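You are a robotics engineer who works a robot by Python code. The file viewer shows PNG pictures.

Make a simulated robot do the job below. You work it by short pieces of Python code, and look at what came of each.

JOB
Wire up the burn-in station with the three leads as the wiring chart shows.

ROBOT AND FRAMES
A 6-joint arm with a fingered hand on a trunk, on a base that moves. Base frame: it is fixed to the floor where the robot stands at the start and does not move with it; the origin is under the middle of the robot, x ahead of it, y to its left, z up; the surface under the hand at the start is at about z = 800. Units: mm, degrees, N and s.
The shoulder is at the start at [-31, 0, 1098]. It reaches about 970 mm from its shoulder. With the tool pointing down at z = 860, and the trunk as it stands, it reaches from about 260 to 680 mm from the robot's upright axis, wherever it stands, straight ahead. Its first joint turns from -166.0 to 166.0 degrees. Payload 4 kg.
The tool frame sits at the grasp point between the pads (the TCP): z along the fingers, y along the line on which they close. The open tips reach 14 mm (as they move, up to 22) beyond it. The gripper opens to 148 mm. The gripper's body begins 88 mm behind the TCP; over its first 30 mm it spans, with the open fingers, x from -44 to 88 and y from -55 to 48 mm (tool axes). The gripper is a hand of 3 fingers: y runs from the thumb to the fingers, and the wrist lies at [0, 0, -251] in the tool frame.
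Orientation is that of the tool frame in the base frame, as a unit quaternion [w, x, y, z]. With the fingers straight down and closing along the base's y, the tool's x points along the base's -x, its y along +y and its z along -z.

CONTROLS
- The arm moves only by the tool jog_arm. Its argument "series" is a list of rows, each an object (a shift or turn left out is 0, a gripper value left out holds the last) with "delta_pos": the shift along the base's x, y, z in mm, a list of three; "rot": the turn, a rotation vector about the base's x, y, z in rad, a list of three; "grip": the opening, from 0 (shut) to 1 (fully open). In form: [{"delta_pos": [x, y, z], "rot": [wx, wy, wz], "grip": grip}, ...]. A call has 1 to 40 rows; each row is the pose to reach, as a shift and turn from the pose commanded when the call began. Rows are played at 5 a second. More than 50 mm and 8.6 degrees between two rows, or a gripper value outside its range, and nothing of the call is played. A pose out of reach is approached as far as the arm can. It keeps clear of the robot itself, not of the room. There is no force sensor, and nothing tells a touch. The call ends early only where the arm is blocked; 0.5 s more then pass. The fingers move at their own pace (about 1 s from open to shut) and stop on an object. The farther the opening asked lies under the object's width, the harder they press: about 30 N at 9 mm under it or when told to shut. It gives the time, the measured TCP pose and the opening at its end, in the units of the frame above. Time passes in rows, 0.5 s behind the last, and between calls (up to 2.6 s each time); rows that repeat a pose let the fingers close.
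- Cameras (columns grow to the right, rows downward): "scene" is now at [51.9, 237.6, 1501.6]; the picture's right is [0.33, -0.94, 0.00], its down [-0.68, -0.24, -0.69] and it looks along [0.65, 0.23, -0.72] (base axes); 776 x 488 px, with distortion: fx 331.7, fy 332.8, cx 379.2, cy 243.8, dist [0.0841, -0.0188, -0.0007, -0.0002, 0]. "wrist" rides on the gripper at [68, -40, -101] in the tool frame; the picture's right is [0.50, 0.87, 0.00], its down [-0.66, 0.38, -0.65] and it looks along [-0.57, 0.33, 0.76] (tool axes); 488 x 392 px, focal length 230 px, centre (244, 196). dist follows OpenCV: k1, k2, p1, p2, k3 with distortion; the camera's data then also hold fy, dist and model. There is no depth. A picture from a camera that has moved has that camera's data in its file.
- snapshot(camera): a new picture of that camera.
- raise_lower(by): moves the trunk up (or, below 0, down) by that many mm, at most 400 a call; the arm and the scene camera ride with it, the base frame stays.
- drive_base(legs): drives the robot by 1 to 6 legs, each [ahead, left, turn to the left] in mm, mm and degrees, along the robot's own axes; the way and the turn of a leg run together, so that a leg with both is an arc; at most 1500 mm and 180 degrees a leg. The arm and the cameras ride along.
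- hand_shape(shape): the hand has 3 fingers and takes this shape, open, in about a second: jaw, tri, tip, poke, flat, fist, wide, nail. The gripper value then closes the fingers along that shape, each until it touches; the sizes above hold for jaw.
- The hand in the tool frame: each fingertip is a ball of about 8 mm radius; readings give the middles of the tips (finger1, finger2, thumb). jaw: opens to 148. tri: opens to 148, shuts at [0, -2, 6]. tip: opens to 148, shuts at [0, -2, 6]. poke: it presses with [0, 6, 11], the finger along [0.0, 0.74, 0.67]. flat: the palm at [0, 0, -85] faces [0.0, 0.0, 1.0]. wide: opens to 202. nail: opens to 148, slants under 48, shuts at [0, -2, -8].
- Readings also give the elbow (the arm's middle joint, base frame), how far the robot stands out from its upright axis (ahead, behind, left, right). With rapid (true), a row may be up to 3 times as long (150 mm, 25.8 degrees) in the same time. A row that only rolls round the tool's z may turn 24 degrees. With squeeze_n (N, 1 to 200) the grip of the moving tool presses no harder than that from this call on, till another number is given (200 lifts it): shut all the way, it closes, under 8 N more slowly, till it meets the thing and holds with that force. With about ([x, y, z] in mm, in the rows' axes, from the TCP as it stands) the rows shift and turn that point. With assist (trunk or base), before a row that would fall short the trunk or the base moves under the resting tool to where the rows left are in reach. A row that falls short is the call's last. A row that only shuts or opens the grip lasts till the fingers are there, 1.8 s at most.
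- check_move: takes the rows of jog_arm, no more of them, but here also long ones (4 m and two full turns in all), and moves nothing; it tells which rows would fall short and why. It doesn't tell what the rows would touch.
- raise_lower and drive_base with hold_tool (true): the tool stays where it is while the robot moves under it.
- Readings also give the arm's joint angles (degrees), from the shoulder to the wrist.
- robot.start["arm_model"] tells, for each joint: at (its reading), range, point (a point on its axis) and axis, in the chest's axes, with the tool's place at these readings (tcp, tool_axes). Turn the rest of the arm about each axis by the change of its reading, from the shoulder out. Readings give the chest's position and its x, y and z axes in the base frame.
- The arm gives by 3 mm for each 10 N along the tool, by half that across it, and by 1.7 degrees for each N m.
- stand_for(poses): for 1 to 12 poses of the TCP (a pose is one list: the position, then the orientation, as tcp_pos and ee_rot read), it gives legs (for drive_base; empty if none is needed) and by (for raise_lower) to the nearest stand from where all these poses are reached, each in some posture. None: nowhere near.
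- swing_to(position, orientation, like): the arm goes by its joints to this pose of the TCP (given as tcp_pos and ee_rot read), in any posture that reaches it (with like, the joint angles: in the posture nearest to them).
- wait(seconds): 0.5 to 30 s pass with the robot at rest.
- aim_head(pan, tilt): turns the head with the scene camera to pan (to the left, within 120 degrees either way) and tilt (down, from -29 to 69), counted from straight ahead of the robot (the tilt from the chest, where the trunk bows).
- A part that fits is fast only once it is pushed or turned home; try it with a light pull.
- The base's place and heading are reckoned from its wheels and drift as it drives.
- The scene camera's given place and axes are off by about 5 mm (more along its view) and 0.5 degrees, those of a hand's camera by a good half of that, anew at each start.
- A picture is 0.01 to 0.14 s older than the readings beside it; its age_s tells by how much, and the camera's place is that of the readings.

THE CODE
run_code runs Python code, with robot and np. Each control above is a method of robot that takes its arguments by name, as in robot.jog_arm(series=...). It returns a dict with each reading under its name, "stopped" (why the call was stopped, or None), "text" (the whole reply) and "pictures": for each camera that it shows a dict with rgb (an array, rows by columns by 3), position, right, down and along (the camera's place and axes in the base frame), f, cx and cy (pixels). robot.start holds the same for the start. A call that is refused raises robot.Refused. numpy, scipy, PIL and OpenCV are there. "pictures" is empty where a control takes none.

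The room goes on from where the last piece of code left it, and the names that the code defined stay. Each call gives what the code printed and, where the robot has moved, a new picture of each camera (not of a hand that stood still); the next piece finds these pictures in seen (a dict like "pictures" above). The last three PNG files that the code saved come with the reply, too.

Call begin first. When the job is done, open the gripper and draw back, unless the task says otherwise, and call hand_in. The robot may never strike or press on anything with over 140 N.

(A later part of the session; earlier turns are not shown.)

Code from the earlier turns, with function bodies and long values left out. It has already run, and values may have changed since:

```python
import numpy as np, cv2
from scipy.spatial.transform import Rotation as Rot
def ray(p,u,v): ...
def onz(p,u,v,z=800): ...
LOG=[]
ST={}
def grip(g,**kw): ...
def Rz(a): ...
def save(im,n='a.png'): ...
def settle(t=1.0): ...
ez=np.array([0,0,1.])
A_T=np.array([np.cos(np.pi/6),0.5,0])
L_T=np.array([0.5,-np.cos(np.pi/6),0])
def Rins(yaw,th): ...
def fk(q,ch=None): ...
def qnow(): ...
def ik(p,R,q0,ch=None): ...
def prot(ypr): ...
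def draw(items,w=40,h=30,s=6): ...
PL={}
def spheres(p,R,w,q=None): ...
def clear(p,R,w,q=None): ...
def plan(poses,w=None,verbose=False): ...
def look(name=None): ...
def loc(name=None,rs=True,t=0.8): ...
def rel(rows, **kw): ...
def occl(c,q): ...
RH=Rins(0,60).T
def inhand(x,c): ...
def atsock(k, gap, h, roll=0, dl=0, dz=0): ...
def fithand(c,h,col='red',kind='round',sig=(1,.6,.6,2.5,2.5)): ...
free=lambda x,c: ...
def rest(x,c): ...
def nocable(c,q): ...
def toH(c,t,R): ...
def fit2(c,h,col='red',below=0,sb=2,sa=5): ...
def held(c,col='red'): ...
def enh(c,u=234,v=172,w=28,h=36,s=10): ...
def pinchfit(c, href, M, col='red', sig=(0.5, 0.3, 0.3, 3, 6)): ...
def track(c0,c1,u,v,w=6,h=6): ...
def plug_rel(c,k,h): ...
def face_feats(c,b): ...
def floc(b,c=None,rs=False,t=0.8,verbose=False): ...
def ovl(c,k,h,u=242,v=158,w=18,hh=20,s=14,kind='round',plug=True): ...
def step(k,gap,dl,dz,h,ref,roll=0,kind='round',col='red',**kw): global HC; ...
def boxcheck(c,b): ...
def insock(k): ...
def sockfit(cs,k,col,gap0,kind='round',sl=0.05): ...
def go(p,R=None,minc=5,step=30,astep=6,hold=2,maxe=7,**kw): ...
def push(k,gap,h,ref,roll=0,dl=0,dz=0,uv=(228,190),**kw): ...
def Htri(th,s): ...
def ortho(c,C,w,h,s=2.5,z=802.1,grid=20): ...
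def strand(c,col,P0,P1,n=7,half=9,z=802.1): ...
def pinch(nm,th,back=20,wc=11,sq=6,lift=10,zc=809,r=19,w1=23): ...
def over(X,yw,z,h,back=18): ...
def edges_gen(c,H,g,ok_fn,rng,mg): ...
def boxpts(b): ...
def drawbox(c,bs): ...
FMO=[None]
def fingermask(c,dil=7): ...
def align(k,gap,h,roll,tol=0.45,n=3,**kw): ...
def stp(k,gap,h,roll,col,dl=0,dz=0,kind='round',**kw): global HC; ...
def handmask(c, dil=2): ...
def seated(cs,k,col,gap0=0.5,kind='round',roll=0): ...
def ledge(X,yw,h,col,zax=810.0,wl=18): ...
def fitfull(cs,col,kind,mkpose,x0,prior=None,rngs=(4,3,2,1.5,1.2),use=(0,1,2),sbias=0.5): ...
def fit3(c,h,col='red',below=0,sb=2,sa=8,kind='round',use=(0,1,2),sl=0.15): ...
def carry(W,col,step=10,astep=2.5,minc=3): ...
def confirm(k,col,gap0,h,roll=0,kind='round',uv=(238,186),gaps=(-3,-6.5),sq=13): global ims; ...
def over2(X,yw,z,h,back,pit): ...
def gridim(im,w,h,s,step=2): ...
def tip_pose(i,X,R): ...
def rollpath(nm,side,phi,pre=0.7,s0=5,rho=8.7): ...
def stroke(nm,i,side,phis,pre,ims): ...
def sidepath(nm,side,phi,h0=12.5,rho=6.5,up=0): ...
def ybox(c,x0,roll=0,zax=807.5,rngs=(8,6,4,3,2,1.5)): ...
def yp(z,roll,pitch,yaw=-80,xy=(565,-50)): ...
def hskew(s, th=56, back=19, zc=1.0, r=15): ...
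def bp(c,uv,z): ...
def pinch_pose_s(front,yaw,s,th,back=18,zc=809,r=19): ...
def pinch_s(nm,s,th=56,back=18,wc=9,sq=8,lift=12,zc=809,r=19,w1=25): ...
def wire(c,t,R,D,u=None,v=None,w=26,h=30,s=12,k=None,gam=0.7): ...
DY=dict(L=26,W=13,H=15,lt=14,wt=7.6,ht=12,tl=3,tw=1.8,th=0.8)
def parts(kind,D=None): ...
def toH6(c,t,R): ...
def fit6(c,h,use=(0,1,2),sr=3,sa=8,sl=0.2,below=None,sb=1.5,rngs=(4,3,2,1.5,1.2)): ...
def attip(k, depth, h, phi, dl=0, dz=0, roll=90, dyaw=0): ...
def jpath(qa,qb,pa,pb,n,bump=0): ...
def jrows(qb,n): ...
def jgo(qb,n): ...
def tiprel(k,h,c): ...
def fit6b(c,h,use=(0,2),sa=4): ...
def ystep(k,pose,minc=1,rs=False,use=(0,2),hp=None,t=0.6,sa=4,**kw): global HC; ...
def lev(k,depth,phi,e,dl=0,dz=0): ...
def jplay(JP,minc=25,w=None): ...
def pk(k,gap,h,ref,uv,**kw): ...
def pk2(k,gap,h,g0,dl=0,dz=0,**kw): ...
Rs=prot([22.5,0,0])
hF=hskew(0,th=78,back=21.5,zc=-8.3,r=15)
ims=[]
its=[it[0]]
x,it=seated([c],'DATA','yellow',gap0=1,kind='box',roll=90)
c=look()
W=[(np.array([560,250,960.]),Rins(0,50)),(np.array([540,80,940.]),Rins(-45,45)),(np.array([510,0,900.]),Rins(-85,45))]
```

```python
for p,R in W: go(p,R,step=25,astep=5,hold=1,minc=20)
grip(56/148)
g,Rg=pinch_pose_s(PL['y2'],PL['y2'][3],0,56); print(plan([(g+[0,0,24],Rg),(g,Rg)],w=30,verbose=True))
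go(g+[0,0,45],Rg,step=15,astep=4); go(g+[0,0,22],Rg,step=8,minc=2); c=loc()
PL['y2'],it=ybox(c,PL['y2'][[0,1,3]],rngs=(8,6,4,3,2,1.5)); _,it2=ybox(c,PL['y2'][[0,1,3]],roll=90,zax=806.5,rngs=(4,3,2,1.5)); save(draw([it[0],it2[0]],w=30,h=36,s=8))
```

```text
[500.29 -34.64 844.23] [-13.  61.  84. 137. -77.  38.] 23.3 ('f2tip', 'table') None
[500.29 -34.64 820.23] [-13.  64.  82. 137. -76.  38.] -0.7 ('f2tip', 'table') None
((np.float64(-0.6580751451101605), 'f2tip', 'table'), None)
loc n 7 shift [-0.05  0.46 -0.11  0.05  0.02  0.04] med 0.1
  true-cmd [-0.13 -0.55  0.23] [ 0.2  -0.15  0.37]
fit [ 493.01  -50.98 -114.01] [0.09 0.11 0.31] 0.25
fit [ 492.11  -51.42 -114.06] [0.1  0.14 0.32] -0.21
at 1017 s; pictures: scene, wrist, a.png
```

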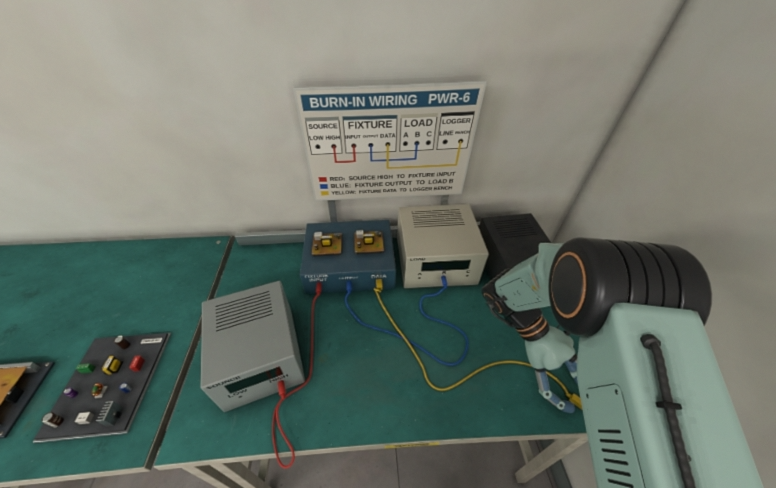

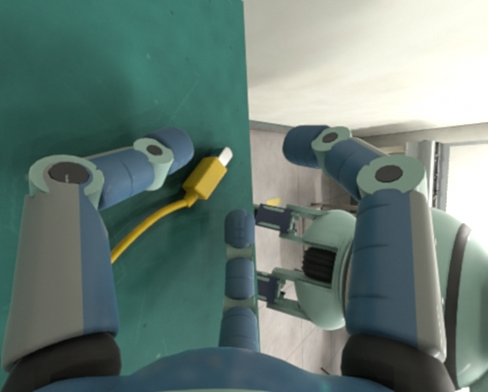

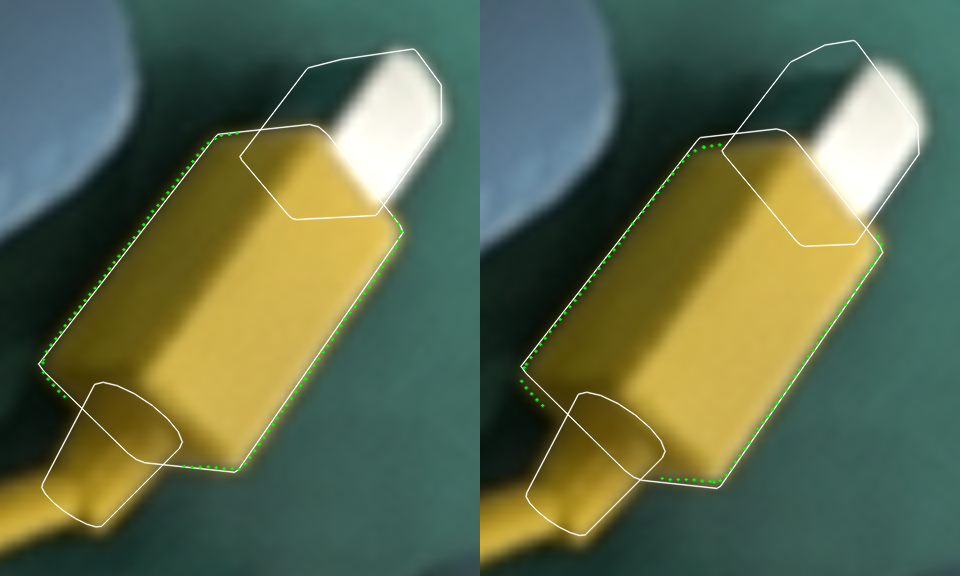

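```python
PY2=PL['y2'].copy(); grip(31/148); settle(0.5)
cA,c=pinch_s('y2',0,back=19.5)
h0=toH6(cA,PY2[:3],prot([PY2[3],0,0])); print(h0)
h1,it=fit6(c,h0); save(wire(c,*inhand(h1,c),DY,u=238,v=174,w=26,h=38,s=10),'b.png')
```

```text
loc n 7 shift [ 0.49  0.63 -0.37 -0.02 -0.01  0.03] med 0.14
  true-cmd [-0.27  0.16  0.1 ] [ 0.05 -0.14 -0.41]
[[-0.4, -0.5, 33.1], [-20.6, -19.7, 3.4], [-20.7, 19.2, 2.9]]
loc n 6 shift [ 0.84  0.13  0.14 -0.06 -0.02  0.03] med 0.07
  true-cmd [-0.23  0.02  0.8 ] [-0.08 -0.04  0.01]
25.1 [[-3.3, -0.5, 26.4], [-20.1, -17.7, 0.6], [-21.1, 17.3, 1.8]]
loc n 6 shift [ 0.39  0.92  0.61 -0.04 -0.03  0.07] med 0.13
  true-cmd [0.3  0.48 0.12] [-0.07 -0.04  0.05]
13.4 [[-12.9, -0.2, 14.6], [-19.7, -12.1, 1.4], [-19.1, 11.8, 1.7]]
loc n 5 shift [ 0.26 -0.08 -0.47 -0.06 -0.01  0.06] med 0.09
  true-cmd [ 0.84  0.03 -0.31] [-0.49  0.12  0.07]
14.2 [[6.2, 0.2, 5.5], [0.4, -12.6, -9.1], [0.8, 12.7, -9.5]]
[20.39  0.02 -8.73  0.36  4.05 -0.19]
inhand [19.86 -0.02 -8.7  -0.09  3.18 -6.89] [0.28 0.23 0.3  0.45 0.51 1.48] bias 0.43 55 tips [[-12.9, -1.5, 14.8], [-19.4, -12.6, -0.9], [-19.1, 12.6, 1.8]]
at 1029 s; pictures: scene, wrist, a.png, b.png
```

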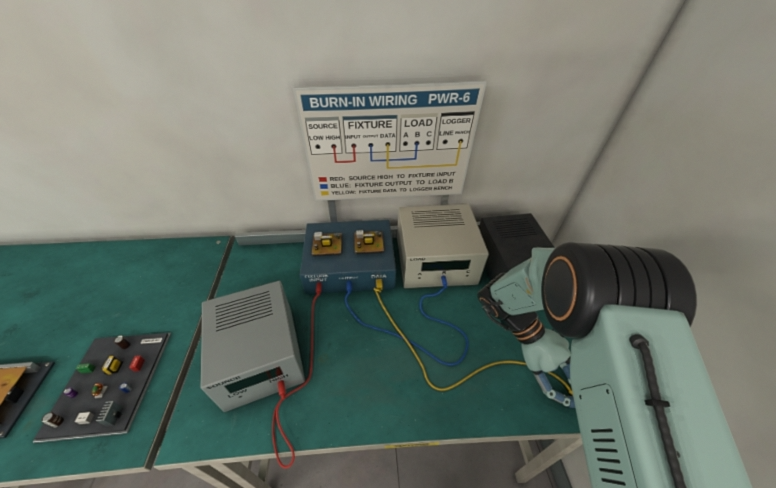

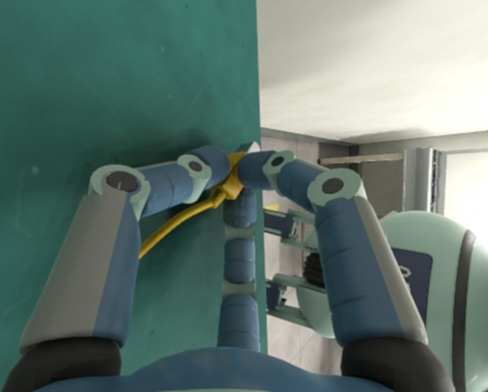

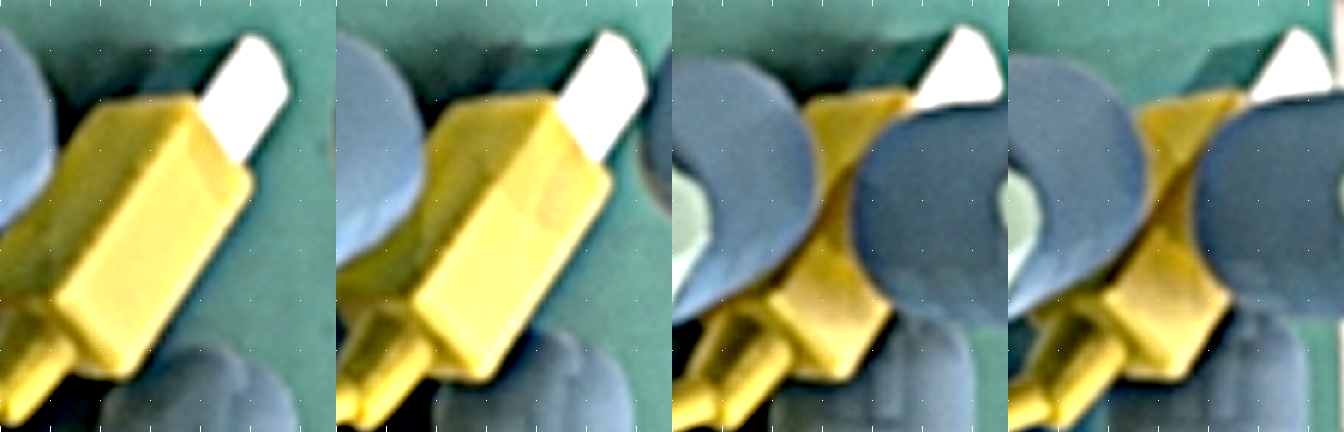

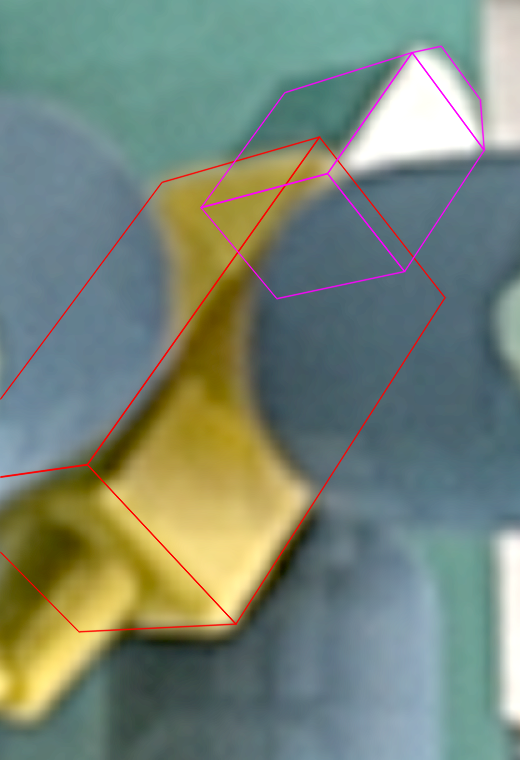

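```python
hS=np.r_[(h0[:5]+h1[:5])/2,0]; print(hS)
pA=ST['cp']+[15,10,75]; RA=ST['cR'].copy(); qA,_=ik(pA,RA,qnow())
pC,RC=attip('BENCH',-60,hS,20,dz=40); qC,e=ik(pC,RC,np.array([19,70,70,90,70,20.])); print(qA,qC,e)
JP=jpath(qA,qC,pA,pC,32,bump=np.array([0,10,30.]))
for p,R,q in JP[::2]:
    Rw=R@RH@prot(hS[3:6]); e=Rot.from_matrix(Rw).as_euler('ZYX',degrees=True); cl=clear(p,R,13,q)[0]
    print(p.round(0),q.round(0),'plug ypr',e.round(0)*[1,-1,1],round(cl[0]),cl[1:],'wrist',(p-251*R[:,2]).round(0),'elbow',fk(q)[2][2].round(0))
s0=robot.start['pictures']['scene']; save(s0['rgb'])
sc=robot.snapshot(camera='scene')['pictures']['scene']
print(onz(sc,658,430,800),onz(sc,580,290,800))
for uv in [(575,205),(620,120),(680,15)]: 
    o,r_=ray(sc,*uv); print(o,r_,np.degrees(np.arctan2(r_[1],r_[0])))
print(onz(sc,520,470,0),onz(sc,560,487,0))
```

```text
[20.12 -0.   -8.71  0.14  3.62  0.  ]
[-14.24  54.47  84.51 137.41 -82.02  33.46] [24.15 65.55 76.45 85.83 75.61 15.46] 3.5884234795254865e-06
[517. -23. 907.] [-14.  54.  85. 137. -82.  33.] plug ypr [-114.    0.    0.] 90 ('f2tip', 'table') wrist [ 601.  168. 1045.] elbow [ 379.  105. 1305.]
[528. -20. 913.] [-15.  49.  92. 134. -72.  32.] plug ypr [-106.   -6.    2.] 95 ('f2tip', 'table') wrist [ 577.  166. 1075.] elbow [ 361.  102. 1339.]
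[538. -17. 919.] [-14.  43.  98. 131. -62.  31.] plug ypr [-99. -13.   4.] 100 ('f2tip', 'table') wrist [ 555.  155. 1100.] elbow [ 344.   95. 1369.]
[549. -15. 923.] [-13.  39. 104. 128. -52.  30.] plug ypr [-92. -19.   8.] 105 ('f2tip', 'table') wrist [ 536.  139. 1121.] elbow [ 327.   84. 1393.]
[560. -13. 927.] [-11.  35. 108. 125. -43.  29.] plug ypr [-84. -24.  11.] 108 ('f2tip', 'table') wrist [ 520.  118. 1137.] elbow [ 312.   72. 1412.]
[571. -11. 929.] [ -9.  32. 112. 121. -33.  28.] plug ypr [-77. -29.  16.] 110 ('f2tip', 'table') wrist [ 507.   94. 1148.] elbow [ 300.   59. 1425.]
[582.  -9. 931.] [ -5.  30. 114. 118. -23.  27.] plug ypr [-69. -34.  22.] 111 ('f2tip', 'table') wrist [ 498.   68. 1155.] elbow [ 292.   45. 1434.]
[593.  -8. 932.] [ -2.  29. 116. 115. -13.  26.] plug ypr [-61. -37.  28.] 112 ('f2tip', 'table') wrist [ 491.   40. 1156.] elbow [ 288.   32. 1438.]
[604.  -7. 932.] [  2.  29. 117. 112.  -3.  24.] plug ypr [-52. -40.  35.] 112 ('f2tip', 'table') wrist [ 488.   11. 1154.] elbow [ 288.   18. 1438.]
[614.  -6. 930.] [  6.  30. 116. 108.   7.  23.] plug ypr [-42. -42.  43.] 110 ('f2tip', 'table') wrist [ 487.  -19. 1146.] elbow [ 293.    3. 1433.]
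[625.  -6. 928.] [  9.  32. 115. 105.  16.  22.] plug ypr [-32. -43.  52.] 108 ('f2tip', 'table') wrist [ 489.  -49. 1135.] elbow [ 301.  -13. 1424.]
[636.  -5. 925.] [ 13.  35. 113. 102.  26.  21.] plug ypr [-21. -43.  60.] 105 ('f2tip', 'table') wrist [ 494.  -80. 1119.] elbow [ 312.  -31. 1410.]
[647.  -6. 921.] [ 16.  39. 109.  99.  36.  20.] plug ypr [-10. -42.  69.] 102 ('f2tip', 'table') wrist [ 502. -111. 1097.] elbow [ 325.  -50. 1390.]
[658.  -6. 917.] [ 19.  44. 104.  95.  46.  19.] plug ypr [ -0. -38.  77.] 97 ('f2tip', 'table') wrist [ 513. -141. 1071.] elbow [ 340.  -70. 1364.]
[669.  -7. 911.] [22. 50. 97. 92. 56. 18.] plug ypr [  9. -34.  84.] 91 ('f2kn', 'table') wrist [ 528. -170. 1040.] elbow [ 355.  -90. 1330.]
[680.  -8. 904.] [23. 57. 88. 89. 66. 17.] plug ypr [ 18. -28.  88.] 77 ('f2kn', 'table') wrist [ 548. -197. 1005.] elbow [ 369. -108. 1289.]
[690. -10. 896.] [24. 66. 76. 86. 76. 15.] plug ypr [ 26. -20.  90.] 61 ('f2kn', 'table') wrist [ 575. -221.  968.] elbow [ 380. -121. 1238.]
[ 496.44 -184.15  800.  ] [810.77 -67.91 800.  ]
[ 108.5  262.7 1554.6] [ 0.8  -0.24 -0.55] -17.112279859755656
[ 108.5  262.7 1554.6] [ 0.89 -0.27 -0.37] -16.73895994514988
[ 108.5  262.7 1554.6] [ 0.94 -0.28 -0.19] -16.771110854155744
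[ 567.01 -147.86    0.  ] [ 565.85 -286.39    0.  ]
at 1029 s; pictures: a.png
```

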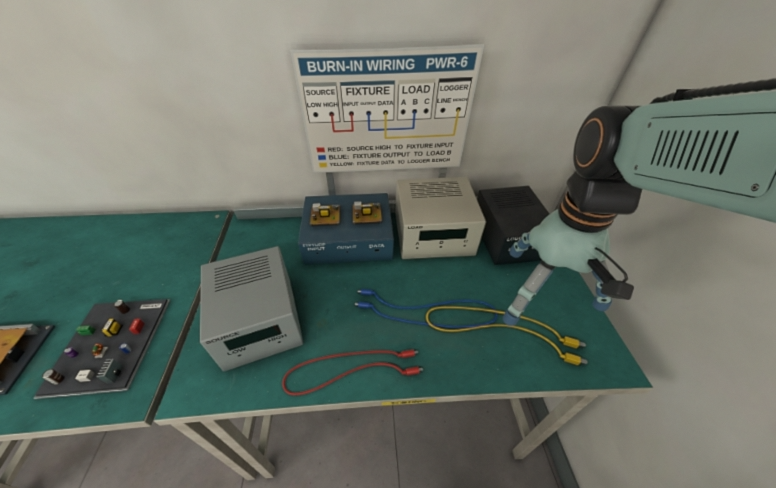

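```python
a=cv2.resize(s0['rgb'][380:488,490:620],None,fx=6,fy=6,interpolation=cv2.INTER_CUBIC); b_=cv2.resize(sc['rgb'][380:488,490:620],None,fx=6,fy=6,interpolation=cv2.INTER_CUBIC)
save((255*np.clip(np.hstack([a,b_])/200.,0,1)**0.8).astype(np.uint8))
# wrist views that show the right wall / floor line
cand=[]
for i,x in enumerate(LOG):
    if 'position' in x and 'ap' in x:
        X=np.array([450,-330,0.]); d=X-x['position']
        if d@x['along']>0.6*np.linalg.norm(d): cand.append(i)
print(cand)
```

```text
[17, 18, 19, 20, 21, 22, 23, 24, 25, 26, 27, 28, 29, 30, 31, 32, 33, 34, 35, 36, 37, 38, 39, 40, 41, 42, 43, 44, 45, 46, 47, 48, 49, 50, 51, 52, 53, 54, 55, 56, 57, 58, 59, 60, 61, 62, 63, 64, 65, 66, 67, 68, 69, 70, 71, 72, 73, 74, 75, 76, 77, 78, 79, 80, 89, 90, 91, 92, 93, 94, 95, 96, 97, 98, 99, 100, 101, 102, 103, 104, 105, 106, 107, 142, 143, 144, 145, 146, 147, 148, 149, 150, 151, 152, 153, 154, 155, 156, 157, 158, 164, 200, 201, 202, 203, 204, 205, 206, 207, 208, 209, 210, 211, 212, 213, 214, 215, 216, 217, 218, 219, 220, 223, 224, 225, 226, 227, 228, 229, 230, 231, 232, 233, 234, 235, 236, 237, 238, 239, 240, 241, 242, 243, 244, 245, 246, 247, 248, 249, 250, 251, 252, 264, 265, 266, 267, 268, 269, 270, 271, 272, 273, 274, 275, 276, 277, 278, 279, 280, 281, 282, 283, 284, 285, 286, 344, 345, 346, 347, 348]
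at 1029 s; pictures: a.png
```

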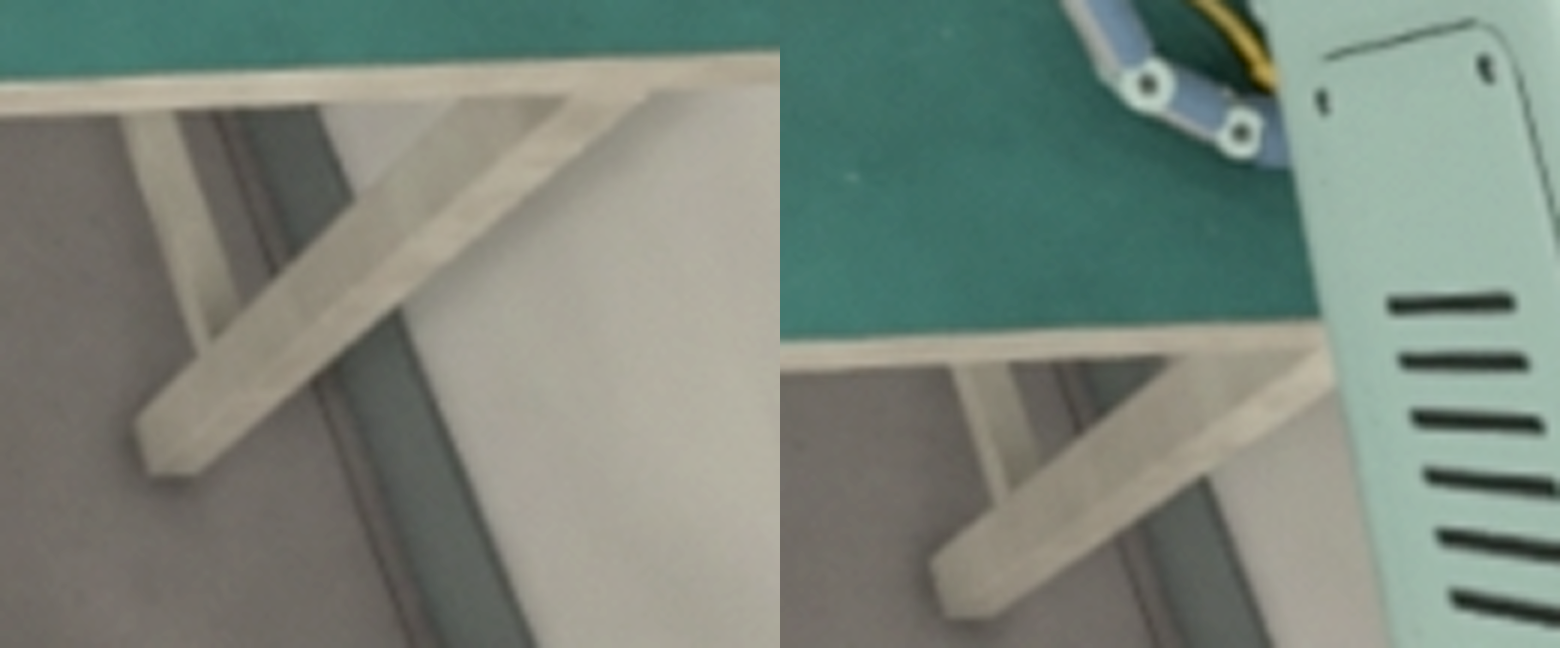

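```python
pts=[onz(s0,490+238/6-.5,380+115/6-.5,0),onz(s0,490+442/6-.5,380+640/6-.5,0),onz(sc,490+308/6-.5,380+365/6-.5,0),onz(sc,490+405/6-.5,380+640/6-.5,0)]
E1,E2=onz(s0,653,387,800),onz(s0,560,248,800); print(E1,E2)
nW=np.array([np.sin(np.radians(20)),-np.cos(np.radians(20)),0]); print([ (p.round(0).tolist(),round(p@nW)) for p in pts],E1@nW,E2@nW,onz(sc,658,430,800)@nW, 'leg',onz(s0,490+180/6,380+478/6,0)@nW)
for z in (80,100,120): print(z,onz(s0,490+322/6-.5,380+108/6-.5,z)@nW,onz(s0,490+535/6-.5,380+640/6-.5,z)@nW,onz(sc,490+492/6-.5,380+640/6-.5,z)@nW)
for nm,(p,R) in (('standoff60',(pC,RC)),('standoff25',attip('BENCH',-25,hS,14,dz=10)),('entry',attip('BENCH',3,hS,12))):
    print(nm,[(n,round(cc@nW+rad)) for n,cc,rad in spheres(p,R,13,ik(p,R,qC)[0]) if n in ('wrist','cam','fore','fl2','body')])
print(robot.start['arm_model'])
```

```text
[ 497.11 -185.72  800.  ] [843.58 -26.4  800.  ]
[([768.0, -186.0, 0.0], 437), ([501.0, -303.0, 0.0], 456), ([699.0, -222.0, 0.0], 448), ([565.0, -276.0, 0.0], 453)] 344.5370653760491 313.3279142731608 342.83999891391613 leg 328.9063156163569
80 459.5971574805672 472.5090322213407 468.7997975749853
100 450.2398519270965 462.9700739562667 459.59665281024087
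120 440.8825463736258 453.4311156911925 450.39350804549633
standoff60 [('body', 362), ('fl2', 417), ('wrist', 459), ('cam', 366), ('fore', 436), ('fore', 412), ('fore', 389)]
standoff25 [('body', 359), ('fl2', 414), ('wrist', 457), ('cam', 363), ('fore', 433), ('fore', 409), ('fore', 386)]
entry [('body', 356), ('fl2', 411), ('wrist', 454), ('cam', 361), ('fore', 429), ('fore', 404), ('fore', 380)]
{'at': [-12.84, 11.61, 0.0, 96.55, -2.2, 63.2, -76.32], 'range': [[-164.0, 164.0], [-84.0, 118.0], [0.0, 0.0], [2.0, 147.0], [-164.0, 164.0], [-115.0, 115.0], [-172.0, 172.0]], 'point': [[30.0, 0.0, -167.5], [30.0, 0.0, 0.0], [52.1, 5.0, 110.0], [139.8, 25.0, 359.1], [253.8, 51.0, 360.7], [471.5, 100.7, 287.5], [482.3, 100.7, 218.3]], 'axis': [[0.0, 0.0, -1.0], [-0.2223, 0.975, 0.0], [0.0, 0.0, 0.0], [-0.2223, 0.975, 0.0], [0.9264, 0.2112, -0.3117], [-0.2338, 0.9716, -0.0365], [0.1542, 0.0, -0.988]], 'slides': [False, False, False, False, False, False, False], 'tcp': [510.2, 100.7, 39.8], 'tool_axes': [[-0.988, -0.0001, -0.1542], [0.0, 1.0, 0.0], [0.1542, 0.0, -0.988]]}
at 1029 s; pictures: none, as the robot has not moved
```

```python
FR0=dict(A_T=A_T.copy(),L_T=L_T.copy(),RH=RH.copy())
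def setframe(mirror):
    global A_T,L_T,RH,PAIR
    Q=Rz(-120) if mirror else np.eye(3)
    A_T=Q@FR0['A_T']; L_T=Q@FR0['L_T']; RH=Q@FR0['RH']; PAIR=(0,1) if mirror else (1,2)
setframe(True); print(A_T,L_T,np.abs(Rins(0,60)@RH-np.eye(3)).max())
hM=hskew(0,th=57,back=19.5,zc=1.4,r=15); print(hM)
for tgt in ([540,-40,807.5,-100],[560,-40,807.5,-85],[520,-45,807.5,-110]):
    g,Rg=pinch_pose_s(tgt,tgt[3],0,56,back=19.5); q,e=ik(g,Rg,np.array([-13,60,90,130,-70,155.])); print(tgt,q.round(0),[(round(float(a),1),b,c_) for a,b,c_ in clear(g,Rg,30,q)[:5]])
nW=np.array([np.sin(np.radians(22.5)),-np.cos(np.radians(22.5)),0])
for ph,d,dz in ((20,-60,40),(12,3,0),(17,12,-9)):
    p,R=attip('BENCH',d,hM,ph,roll=-90,dz=dz); q,e=ik(p,R,np.array([-5,60,100,15,-60,90.])); print(q.round(0),e<1,[(round(float(a),1),b,c_) for a,b,c_ in clear(p,R,13,q)[:5]],max(cc@nW+rad for n,cc,rad in spheres(p,R,13,q)))
setframe(False)
```

```text
[ 0. -1.  0.] [-1. -0.  0.] 2.220446049250313e-16
[20.99  0.   -9.87 -0.    3.   -0.  ]
[540, -40, 807.5, -100] [-16.  64.  83. 127. -72. 155.] [(-0.7, 'f1tip', 'table'), (-0.7, 'f2tip', 'table'), (5.0, 'f1dj', 'table'), (5.0, 'f2dj', 'table'), (10.6, 'f1kn', 'table')]
[560, -40, 807.5, -85] [-18.  61.  92. 114. -64. 157.] [(-0.7, 'f1tip', 'table'), (-0.7, 'f2tip', 'table'), (5.0, 'f1dj', 'table'), (5.0, 'f2dj', 'table'), (10.6, 'f1kn', 'table')]
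[520, -45, 807.5, -110] [-14.  65.  80. 134. -76. 156.] [(-0.7, 'f1tip', 'table'), (-0.7, 'f2tip', 'table'), (5.0, 'f1dj', 'table'), (5.0, 'f2dj', 'table'), (10.6, 'f1kn', 'table')]
[ -3.  53. 118.  11. -70.  78.] True [(60.7, 'f2kn', 'table'), (70.8, 'f2dj', 'table'), (72.2, 'thtip', 'log'), (74.8, 'f2pr', 'table'), (76.4, 'f2tip', 'table')] 269.9826937617699
[ -5.  66. 101.  13. -73.  81.] True [(7.9, 'f2kn', 'table'), (10.0, 'thtip', 'log'), (18.0, 'thdj', 'log'), (19.0, 'f1tip', 'log'), (19.6, 'f2pr', 'table')] 265.9590472773453
[ -6.  65. 100.  15. -66.  77.] True [(0.6, 'thtip', 'log'), (6.8, 'f2kn', 'table'), (8.2, 'f1tip', 'log'), (8.3, 'thdj', 'log'), (15.6, 'f2tip', 'log')] 265.4089359153292
at 1029 s; pictures: none, as the robot has not moved
```

```python
tgt=np.array([550,-40,807.5,-92.]); g,Rg=pinch_pose_s(tgt,tgt[3],0,56,back=19.5)
go(g+[0,0,12],Rg,step=6,astep=2.5,minc=2); c=loc(); print(ST['r']['width'])
go(g+[0,0,-2.2],Rg,step=3,minc=-3); rel([(g+[0,0,0],25),(g+[0,0,1],None),(g+[0,0,1],None)]); settle(0.6); grip(32/148)
go(g+[0,0,60],Rg,step=8,minc=-4); grip(56/148)
setframe(True)
g2,Rg2=pinch_pose_s(tgt,tgt[3],0,56,back=19.5)
go(g2+[0,0,60],Rg@Rz(60),step=10,astep=7); go(g2+[0,0,60],Rg2,step=10,astep=7); go(g2+[0,0,22],Rg2,step=8,minc=2); c=loc(); print(ST['r']['joint angles'])
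PL['y2'],it=ybox(c,tgt[[0,1,3]],rngs=(8,6,4,3,2,1.5)); save(draw([it[0]],w=36,h=36,s=8))
```

```text
loc n 8 shift [ 0.46 -0.03 -0.57 -0.04  0.11 -0.02] med 0.15
  true-cmd [-0.37 -0.46 -0.31] [0.06 0.06 0.1 ]
14.1
loc n 13 shift [ 0.91  0.86 -0.48 -0.05  0.09  0.01] med 0.18
  true-cmd [-0.11  1.03  0.69] [-0.22  0.15  0.05]
[-17.3, 59.0, 0.0, 89.8, 120.7, -68.8, 154.4]
fit [550.93 -39.69 -87.55] [0.09 0.12 0.32] 0.13
at 1046 s; pictures: scene, wrist, a.png
```

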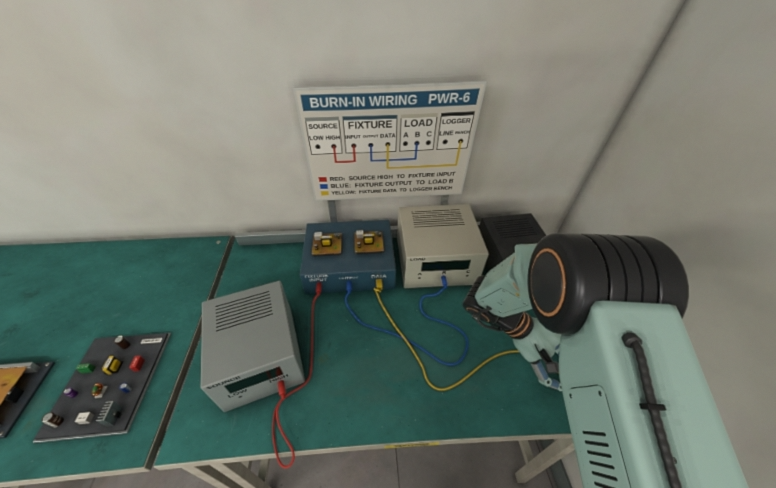

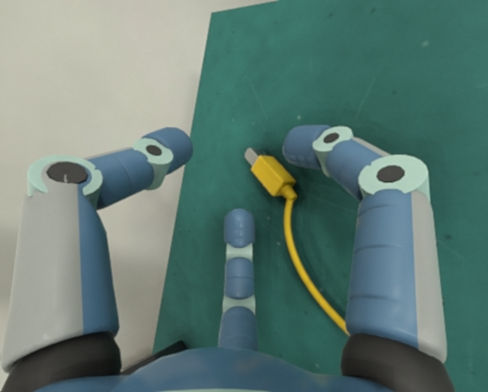

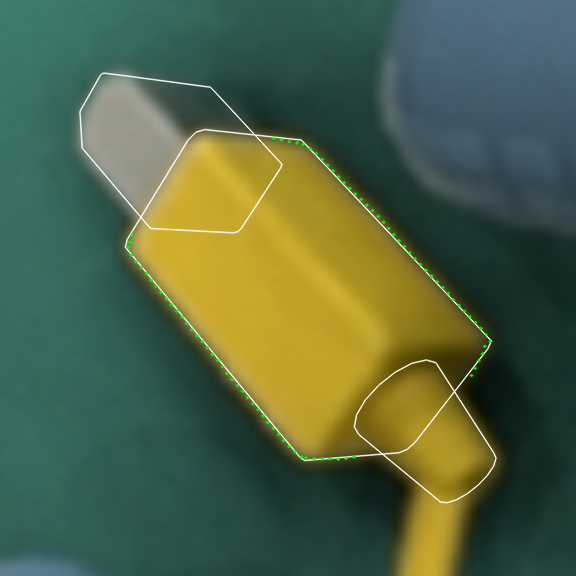

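```python
def midH(c): T=c['tips']@RH; return T,(T[PAIR[0]]+T[PAIR[1]])/2
def fit6(c,h,use=(0,1,2),sr=2,sa=6,sl=0.3,below=None,sb=1.0,rngs=(4,3,2,1.5,1.2),l1=0):
    T,Mm=midH(c); l0=prot(h[3:6]).T@(Mm-h[:3]); below=l0[2] if below is None else below
    def pr(x):
        l=prot(x[3:6]).T@(Mm-x[:3]); return np.array([(l[1]-l1)/sl,(l[2]-below)/sb,(l[0]-l0[0])/4,(x[3]-h[3])/sa,(x[4]-h[4])/sa,(x[5]-h[5])/sr])
    FMO[0]=handmask(c,1); x,sd,it,e=fitfull([c],'yellow','box',inhand,h,prior=pr,use=use,rngs=rngs); FMO[0]=None
    print('inhand',x,sd,'bias',round(e,2),len(it[0][2]),'tips',((T-x[:3])@prot(x[3:6])).round(1).tolist()); return x,it
PY2=PL['y2'].copy(); grip(31/148); settle(0.5)
cA,c=pinch_s('y2',0,back=19.5)
save(np.hstack([enh(x,248,174,28,36,6) for x in LOG[-4:]]))
h0=toH6(cA,PY2[:3],prot([PY2[3],0,0])); print(h0)
h1,it=fit6(c,h0); save(wire(c,*inhand(h1,c),DY,u=246,v=174,w=26,h=38,s=10),'b.png')
```

```text
loc n 12 shift [ 0.49  0.59  0.15  0.08 -0.    0.01] med 0.18
  true-cmd [-0.3  -0.5   0.18] [ 0.06 -0.32  0.04]
[[-20.0, -20.0, 2.4], [-20.2, 20.3, 2.4], [0.1, -1.1, 32.8]]
loc n 10 shift [ 0.86  0.02 -0.58 -0.04  0.07 -0.04] med 0.16
  true-cmd [ 0.55  0.16 -0.08] [-0.09  0.01  0.02]
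24.2 [[-19.6, -16.1, 0.8], [-20.2, 17.9, 0.6], [-2.6, 1.0, 26.1]]
loc n 12 shift [ 1.02  0.16 -0.29 -0.06  0.01  0.02] med 0.18
  true-cmd [ 0.57  0.13 -0.28] [-0.07 -0.03  0.06]
8.4 [[-18.1, -12.2, 0.8], [-16.4, 13.2, 1.5], [-7.9, 1.0, 16.0]]
loc n 7 shift [ 1.36  0.22 -0.47  0.02  0.   -0.08] med 0.13
  true-cmd [ 0.65 -0.5  -0.35] [-0.08 -0.01  0.02]
8.6 [[2.1, -12.5, -8.2], [2.2, 11.9, -7.7], [10.9, 0.4, 7.0]]
[19.9  -0.67 -8.39 -0.1   3.98 -0.35]
inhand [21.97  0.8  -8.    2.83  4.05  3.25] [0.35 0.28 0.33 0.44 0.47 1.5 ] bias 0.04 53 tips [[-20.5, -12.2, 1.9], [-19.1, 12.1, 0.9], [-10.0, 1.0, 15.7]]
at 1058 s; pictures: scene, wrist, a.png, b.png
```

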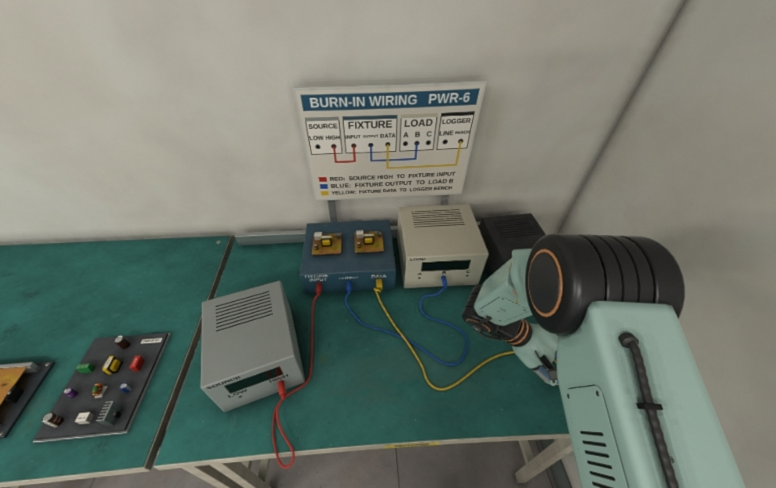

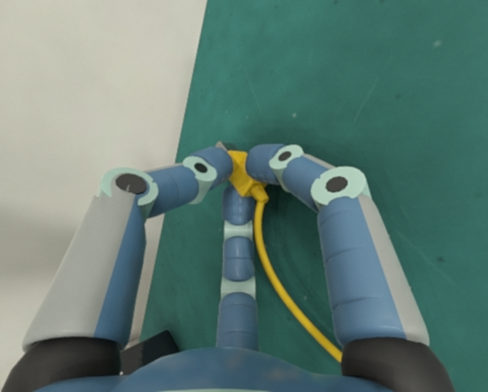

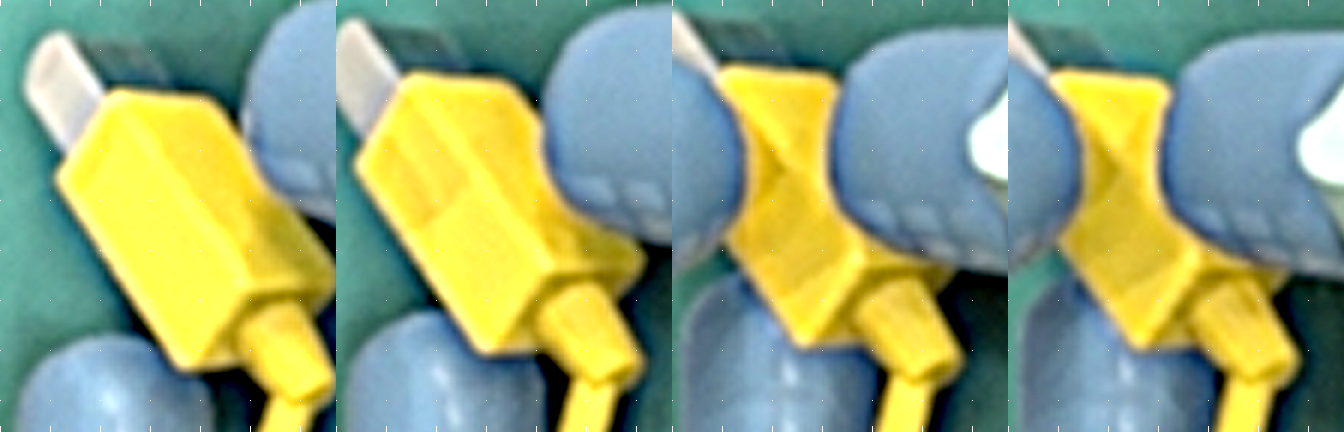

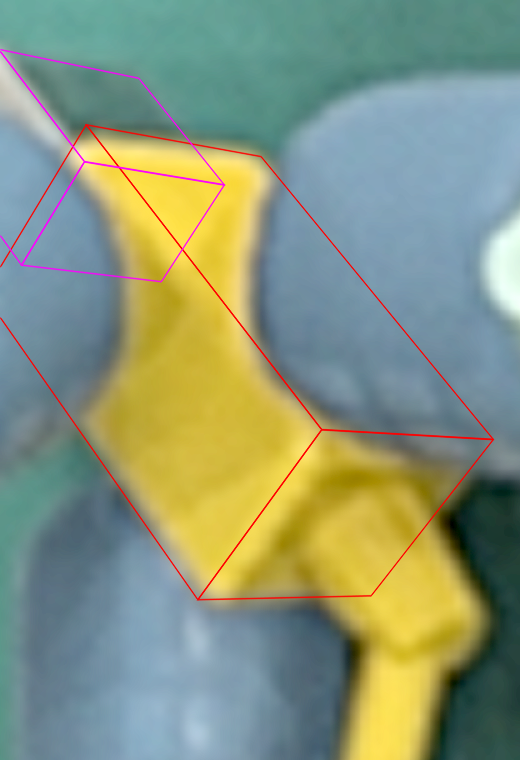

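```python
grip(2/148,squeeze_n=8); settle(1.5); c=loc(); print(ST['r']['width'],(c['tips']@RH).round(1).tolist())
h1,it=fit6(c,np.r_[h1[:5],0]); save(np.hstack([wire(c,*inhand(h1,c),DY,u=238,v=174,w=34,h=38,s=8),draw([it[0]],w=34,h=38,s=8)]),'b.png')
hS=np.r_[h1[:5],0]
pA=ST['cp']+[10,10,60]; RA=ST['cR'].copy(); qA,_=ik(pA,RA,qnow())
pC,RC=attip('BENCH',-60,hS,20,dz=35,roll=-90); qC,e=ik(pC,RC,np.array([-3,53,118,11,-70,78.])); print(qA,qC,e)
JP=jpath(qA,qC,pA,pC,16,bump=np.array([0,-10,15.]))
for p,R,q in JP[::2]:
    Rw=R@RH@prot(hS[3:6]); e=Rot.from_matrix(Rw).as_euler('ZYX',degrees=True); cl=clear(p,R,13,q)[0]
    print(p.round(0),q.round(0),'plug ypr',e.round(0)*[1,-1,1],round(cl[0]),cl[1:],round(max(cc@nW+rad for n,cc,rad in spheres(p,R,13,q))))
```

```text
loc n 7 shift [ 1.23  0.35 -0.41  0.04  0.03 -0.06] med 0.15
  true-cmd [ 0.02  0.02 -0.03] [-0.    0.02  0.03]
5.7 [[0.9, -11.3, -9.4], [2.2, 11.9, -7.7], [7.7, -0.5, 2.5]]
inhand [ 21.85   0.84 -11.49   1.59  -1.79   2.97] [0.42 0.35 0.41 0.49 0.45 1.88] bias 0.1 47 tips [[-21.3, -11.5, 2.0], [-19.4, 11.7, 2.5], [-14.6, -0.2, 13.6]]
[-18.46  52.47  93.62 119.03 -68.89 151.13] [  0.39  54.09 117.94   2.96 -71.64  81.02] 3.7696347013426124e-06
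[561. -11. 892.] [-18.  52.  94. 119. -69. 151.] plug ypr [-86.  -6.   0.] 74 ('f2tip', 'table') 245
[576. -13. 898.] [-20.  53.  99. 105. -69. 142.] plug ypr [-67.   1. -12.] 75 ('f2kn', 'table') 252
[590. -14. 903.] [-21.  53. 105.  90. -70. 134.] plug ypr [-49.   3. -27.] 67 ('f2kn', 'table') 256
[605. -13. 906.] [-19.  52. 111.  76. -70. 125.] plug ypr [-32.   1. -40.] 62 ('f2kn', 'table') 262
[620. -12. 907.] [-17.  52. 115.  61. -70. 116.] plug ypr [-18.  -2. -53.] 60 ('f2kn', 'table') 268
[635.  -9. 906.] [-13.  51. 119.  46. -71. 107.] plug ypr [ -5.  -7. -63.] 59 ('f2kn', 'table') 272
[649.  -4. 903.] [ -9.  52. 120.  32. -71.  99.] plug ypr [  6. -12. -72.] 59 ('f2kn', 'table') 274
[664.   1. 899.] [ -4.  52. 120.  17. -71.  90.] plug ypr [ 17. -16. -81.] 57 ('f2kn', 'table') 273
[679.   8. 892.] [  0.  54. 118.   3. -72.  81.] plug ypr [ 26. -20. -90.] 55 ('f2kn', 'table') 270
at 1061 s; pictures: scene, wrist, b.png
```

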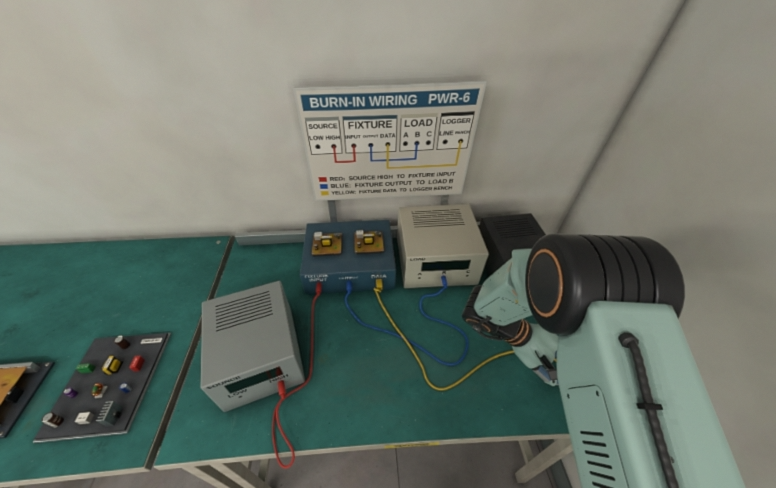

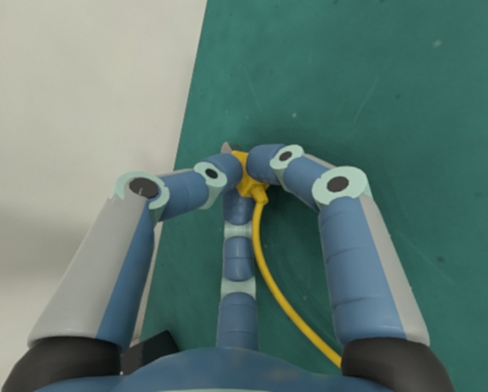

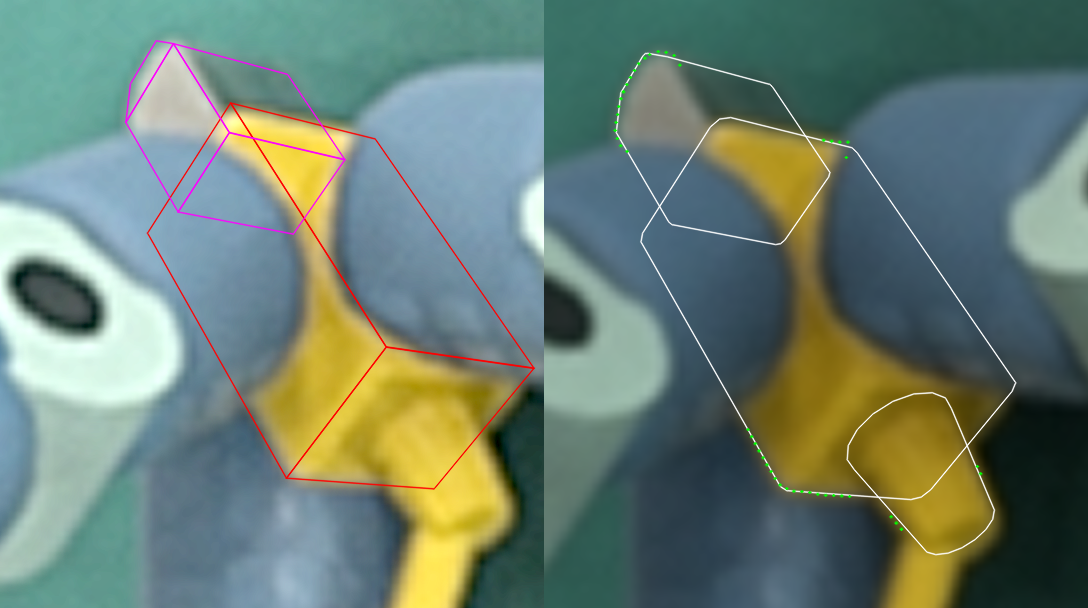

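```python
ims=[]; cs=[]
for i in (0,3,6,9,12,14,16):
    go(*JP[i][:2],step=10,astep=2.5,hold=1,minc=5); c=look(); cs.append(c); im=c['rgb'][160:200,236:262].astype(float); f=(im[...,0]>1.8*im[...,2]).mean(); print(i,ST['r']['width'],round(f,2)); ims.append(enh(c,242,172,28,36,4))
    if f<0.08: break
save(np.hstack(ims))
```

```text
0 6.5 0.5
3 6.5 0.48
6 6.5 0.41
9 6.5 0.39
12 6.5 0.4
14 6.5 0.41
16 6.5 0.41
at 1079 s; pictures: scene, wrist, a.png
```

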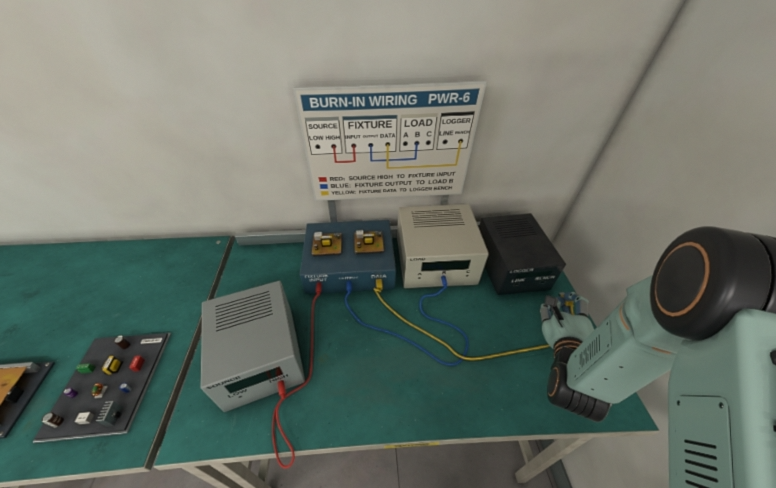

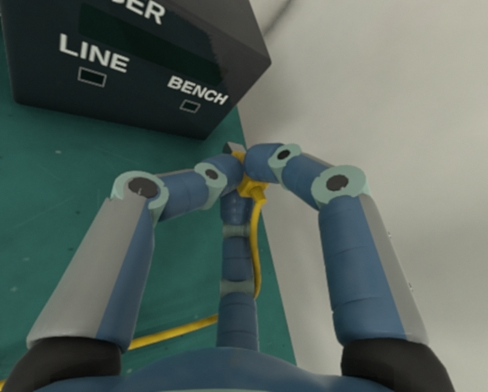

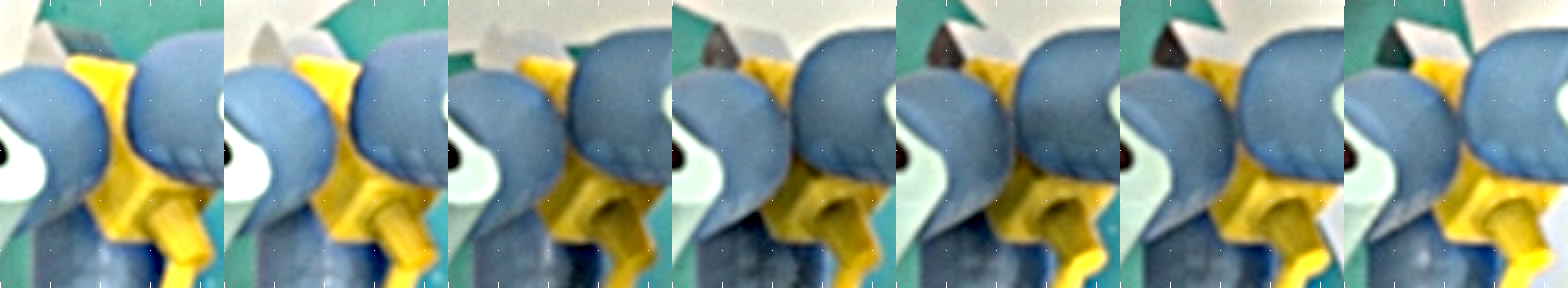

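```python
cH3=cs[-1]; h3,it=fit6(cH3,hS,below=2.2); ims=[wire(cH3,*inhand(h3,cH3),DY,u=240,v=170,w=28,h=40,s=9)]
hS=np.r_[h3[:5],h3[5]/2]
go(*attip('BENCH',-35,hS,16,dz=15,roll=-90),step=6,astep=2); c=floc('log',rs=True,verbose=True); cH4=c; h4,it=fit6(c,hS,below=2.2)
go(*attip('BENCH',-15,hS,14,roll=-90),step=4,astep=2); c=floc('log',rs=True,verbose=True); cH5=c; h5,it=fit6(c,hS,below=2.2)
print(tiprel('BENCH',h5,c)); boxcheck(c,'log')
ims.append(wire(c,*inhand(h5,c),DY,u=232,v=160,w=36,h=40,s=9,k='BENCH')); save(np.hstack(ims))
```

```text
inhand [ 20.95  -0.32 -11.46  -1.15  -4.21  -0.46] [0.35 0.24 0.39 0.37 0.47 1.1 ] bias -0.56 51 tips [[-17.8, -12.1, 2.7], [-18.7, 12.1, 2.6], [-15.1, -0.4, 13.3]]
loc n 25 shift [-0.22  0.39 -0.08  0.07  0.02 -0.04] med 0.08
inhand [ 21.29  -0.01 -11.95  -0.07  -4.54  -0.2 ] [0.37 0.27 0.47 0.43 0.75 1.56] bias 0.01 30 tips [[-18.4, -12.0, 3.1], [-18.9, 12.2, 3.0], [-15.5, -0.4, 13.7]]
loc n 24 shift [-0.65  0.37 -0.32  0.07  0.03  0.05] med 0.08
inhand [ 21.28   0.01 -11.99  -0.05  -4.56   0.12] [0.37 0.26 0.42 0.4  0.54 1.08] bias -0.03 44 tips [[-18.4, -12.0, 3.2], [-18.9, 12.2, 2.9], [-15.5, -0.3, 13.7]]
(array([-14.85,   0.22,  -0.83]), array([ -0.24, -15.07, -89.64]))
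face px offset vs bench [0.3  0.29] 21
at 1084 s; pictures: scene, wrist, a.png
```

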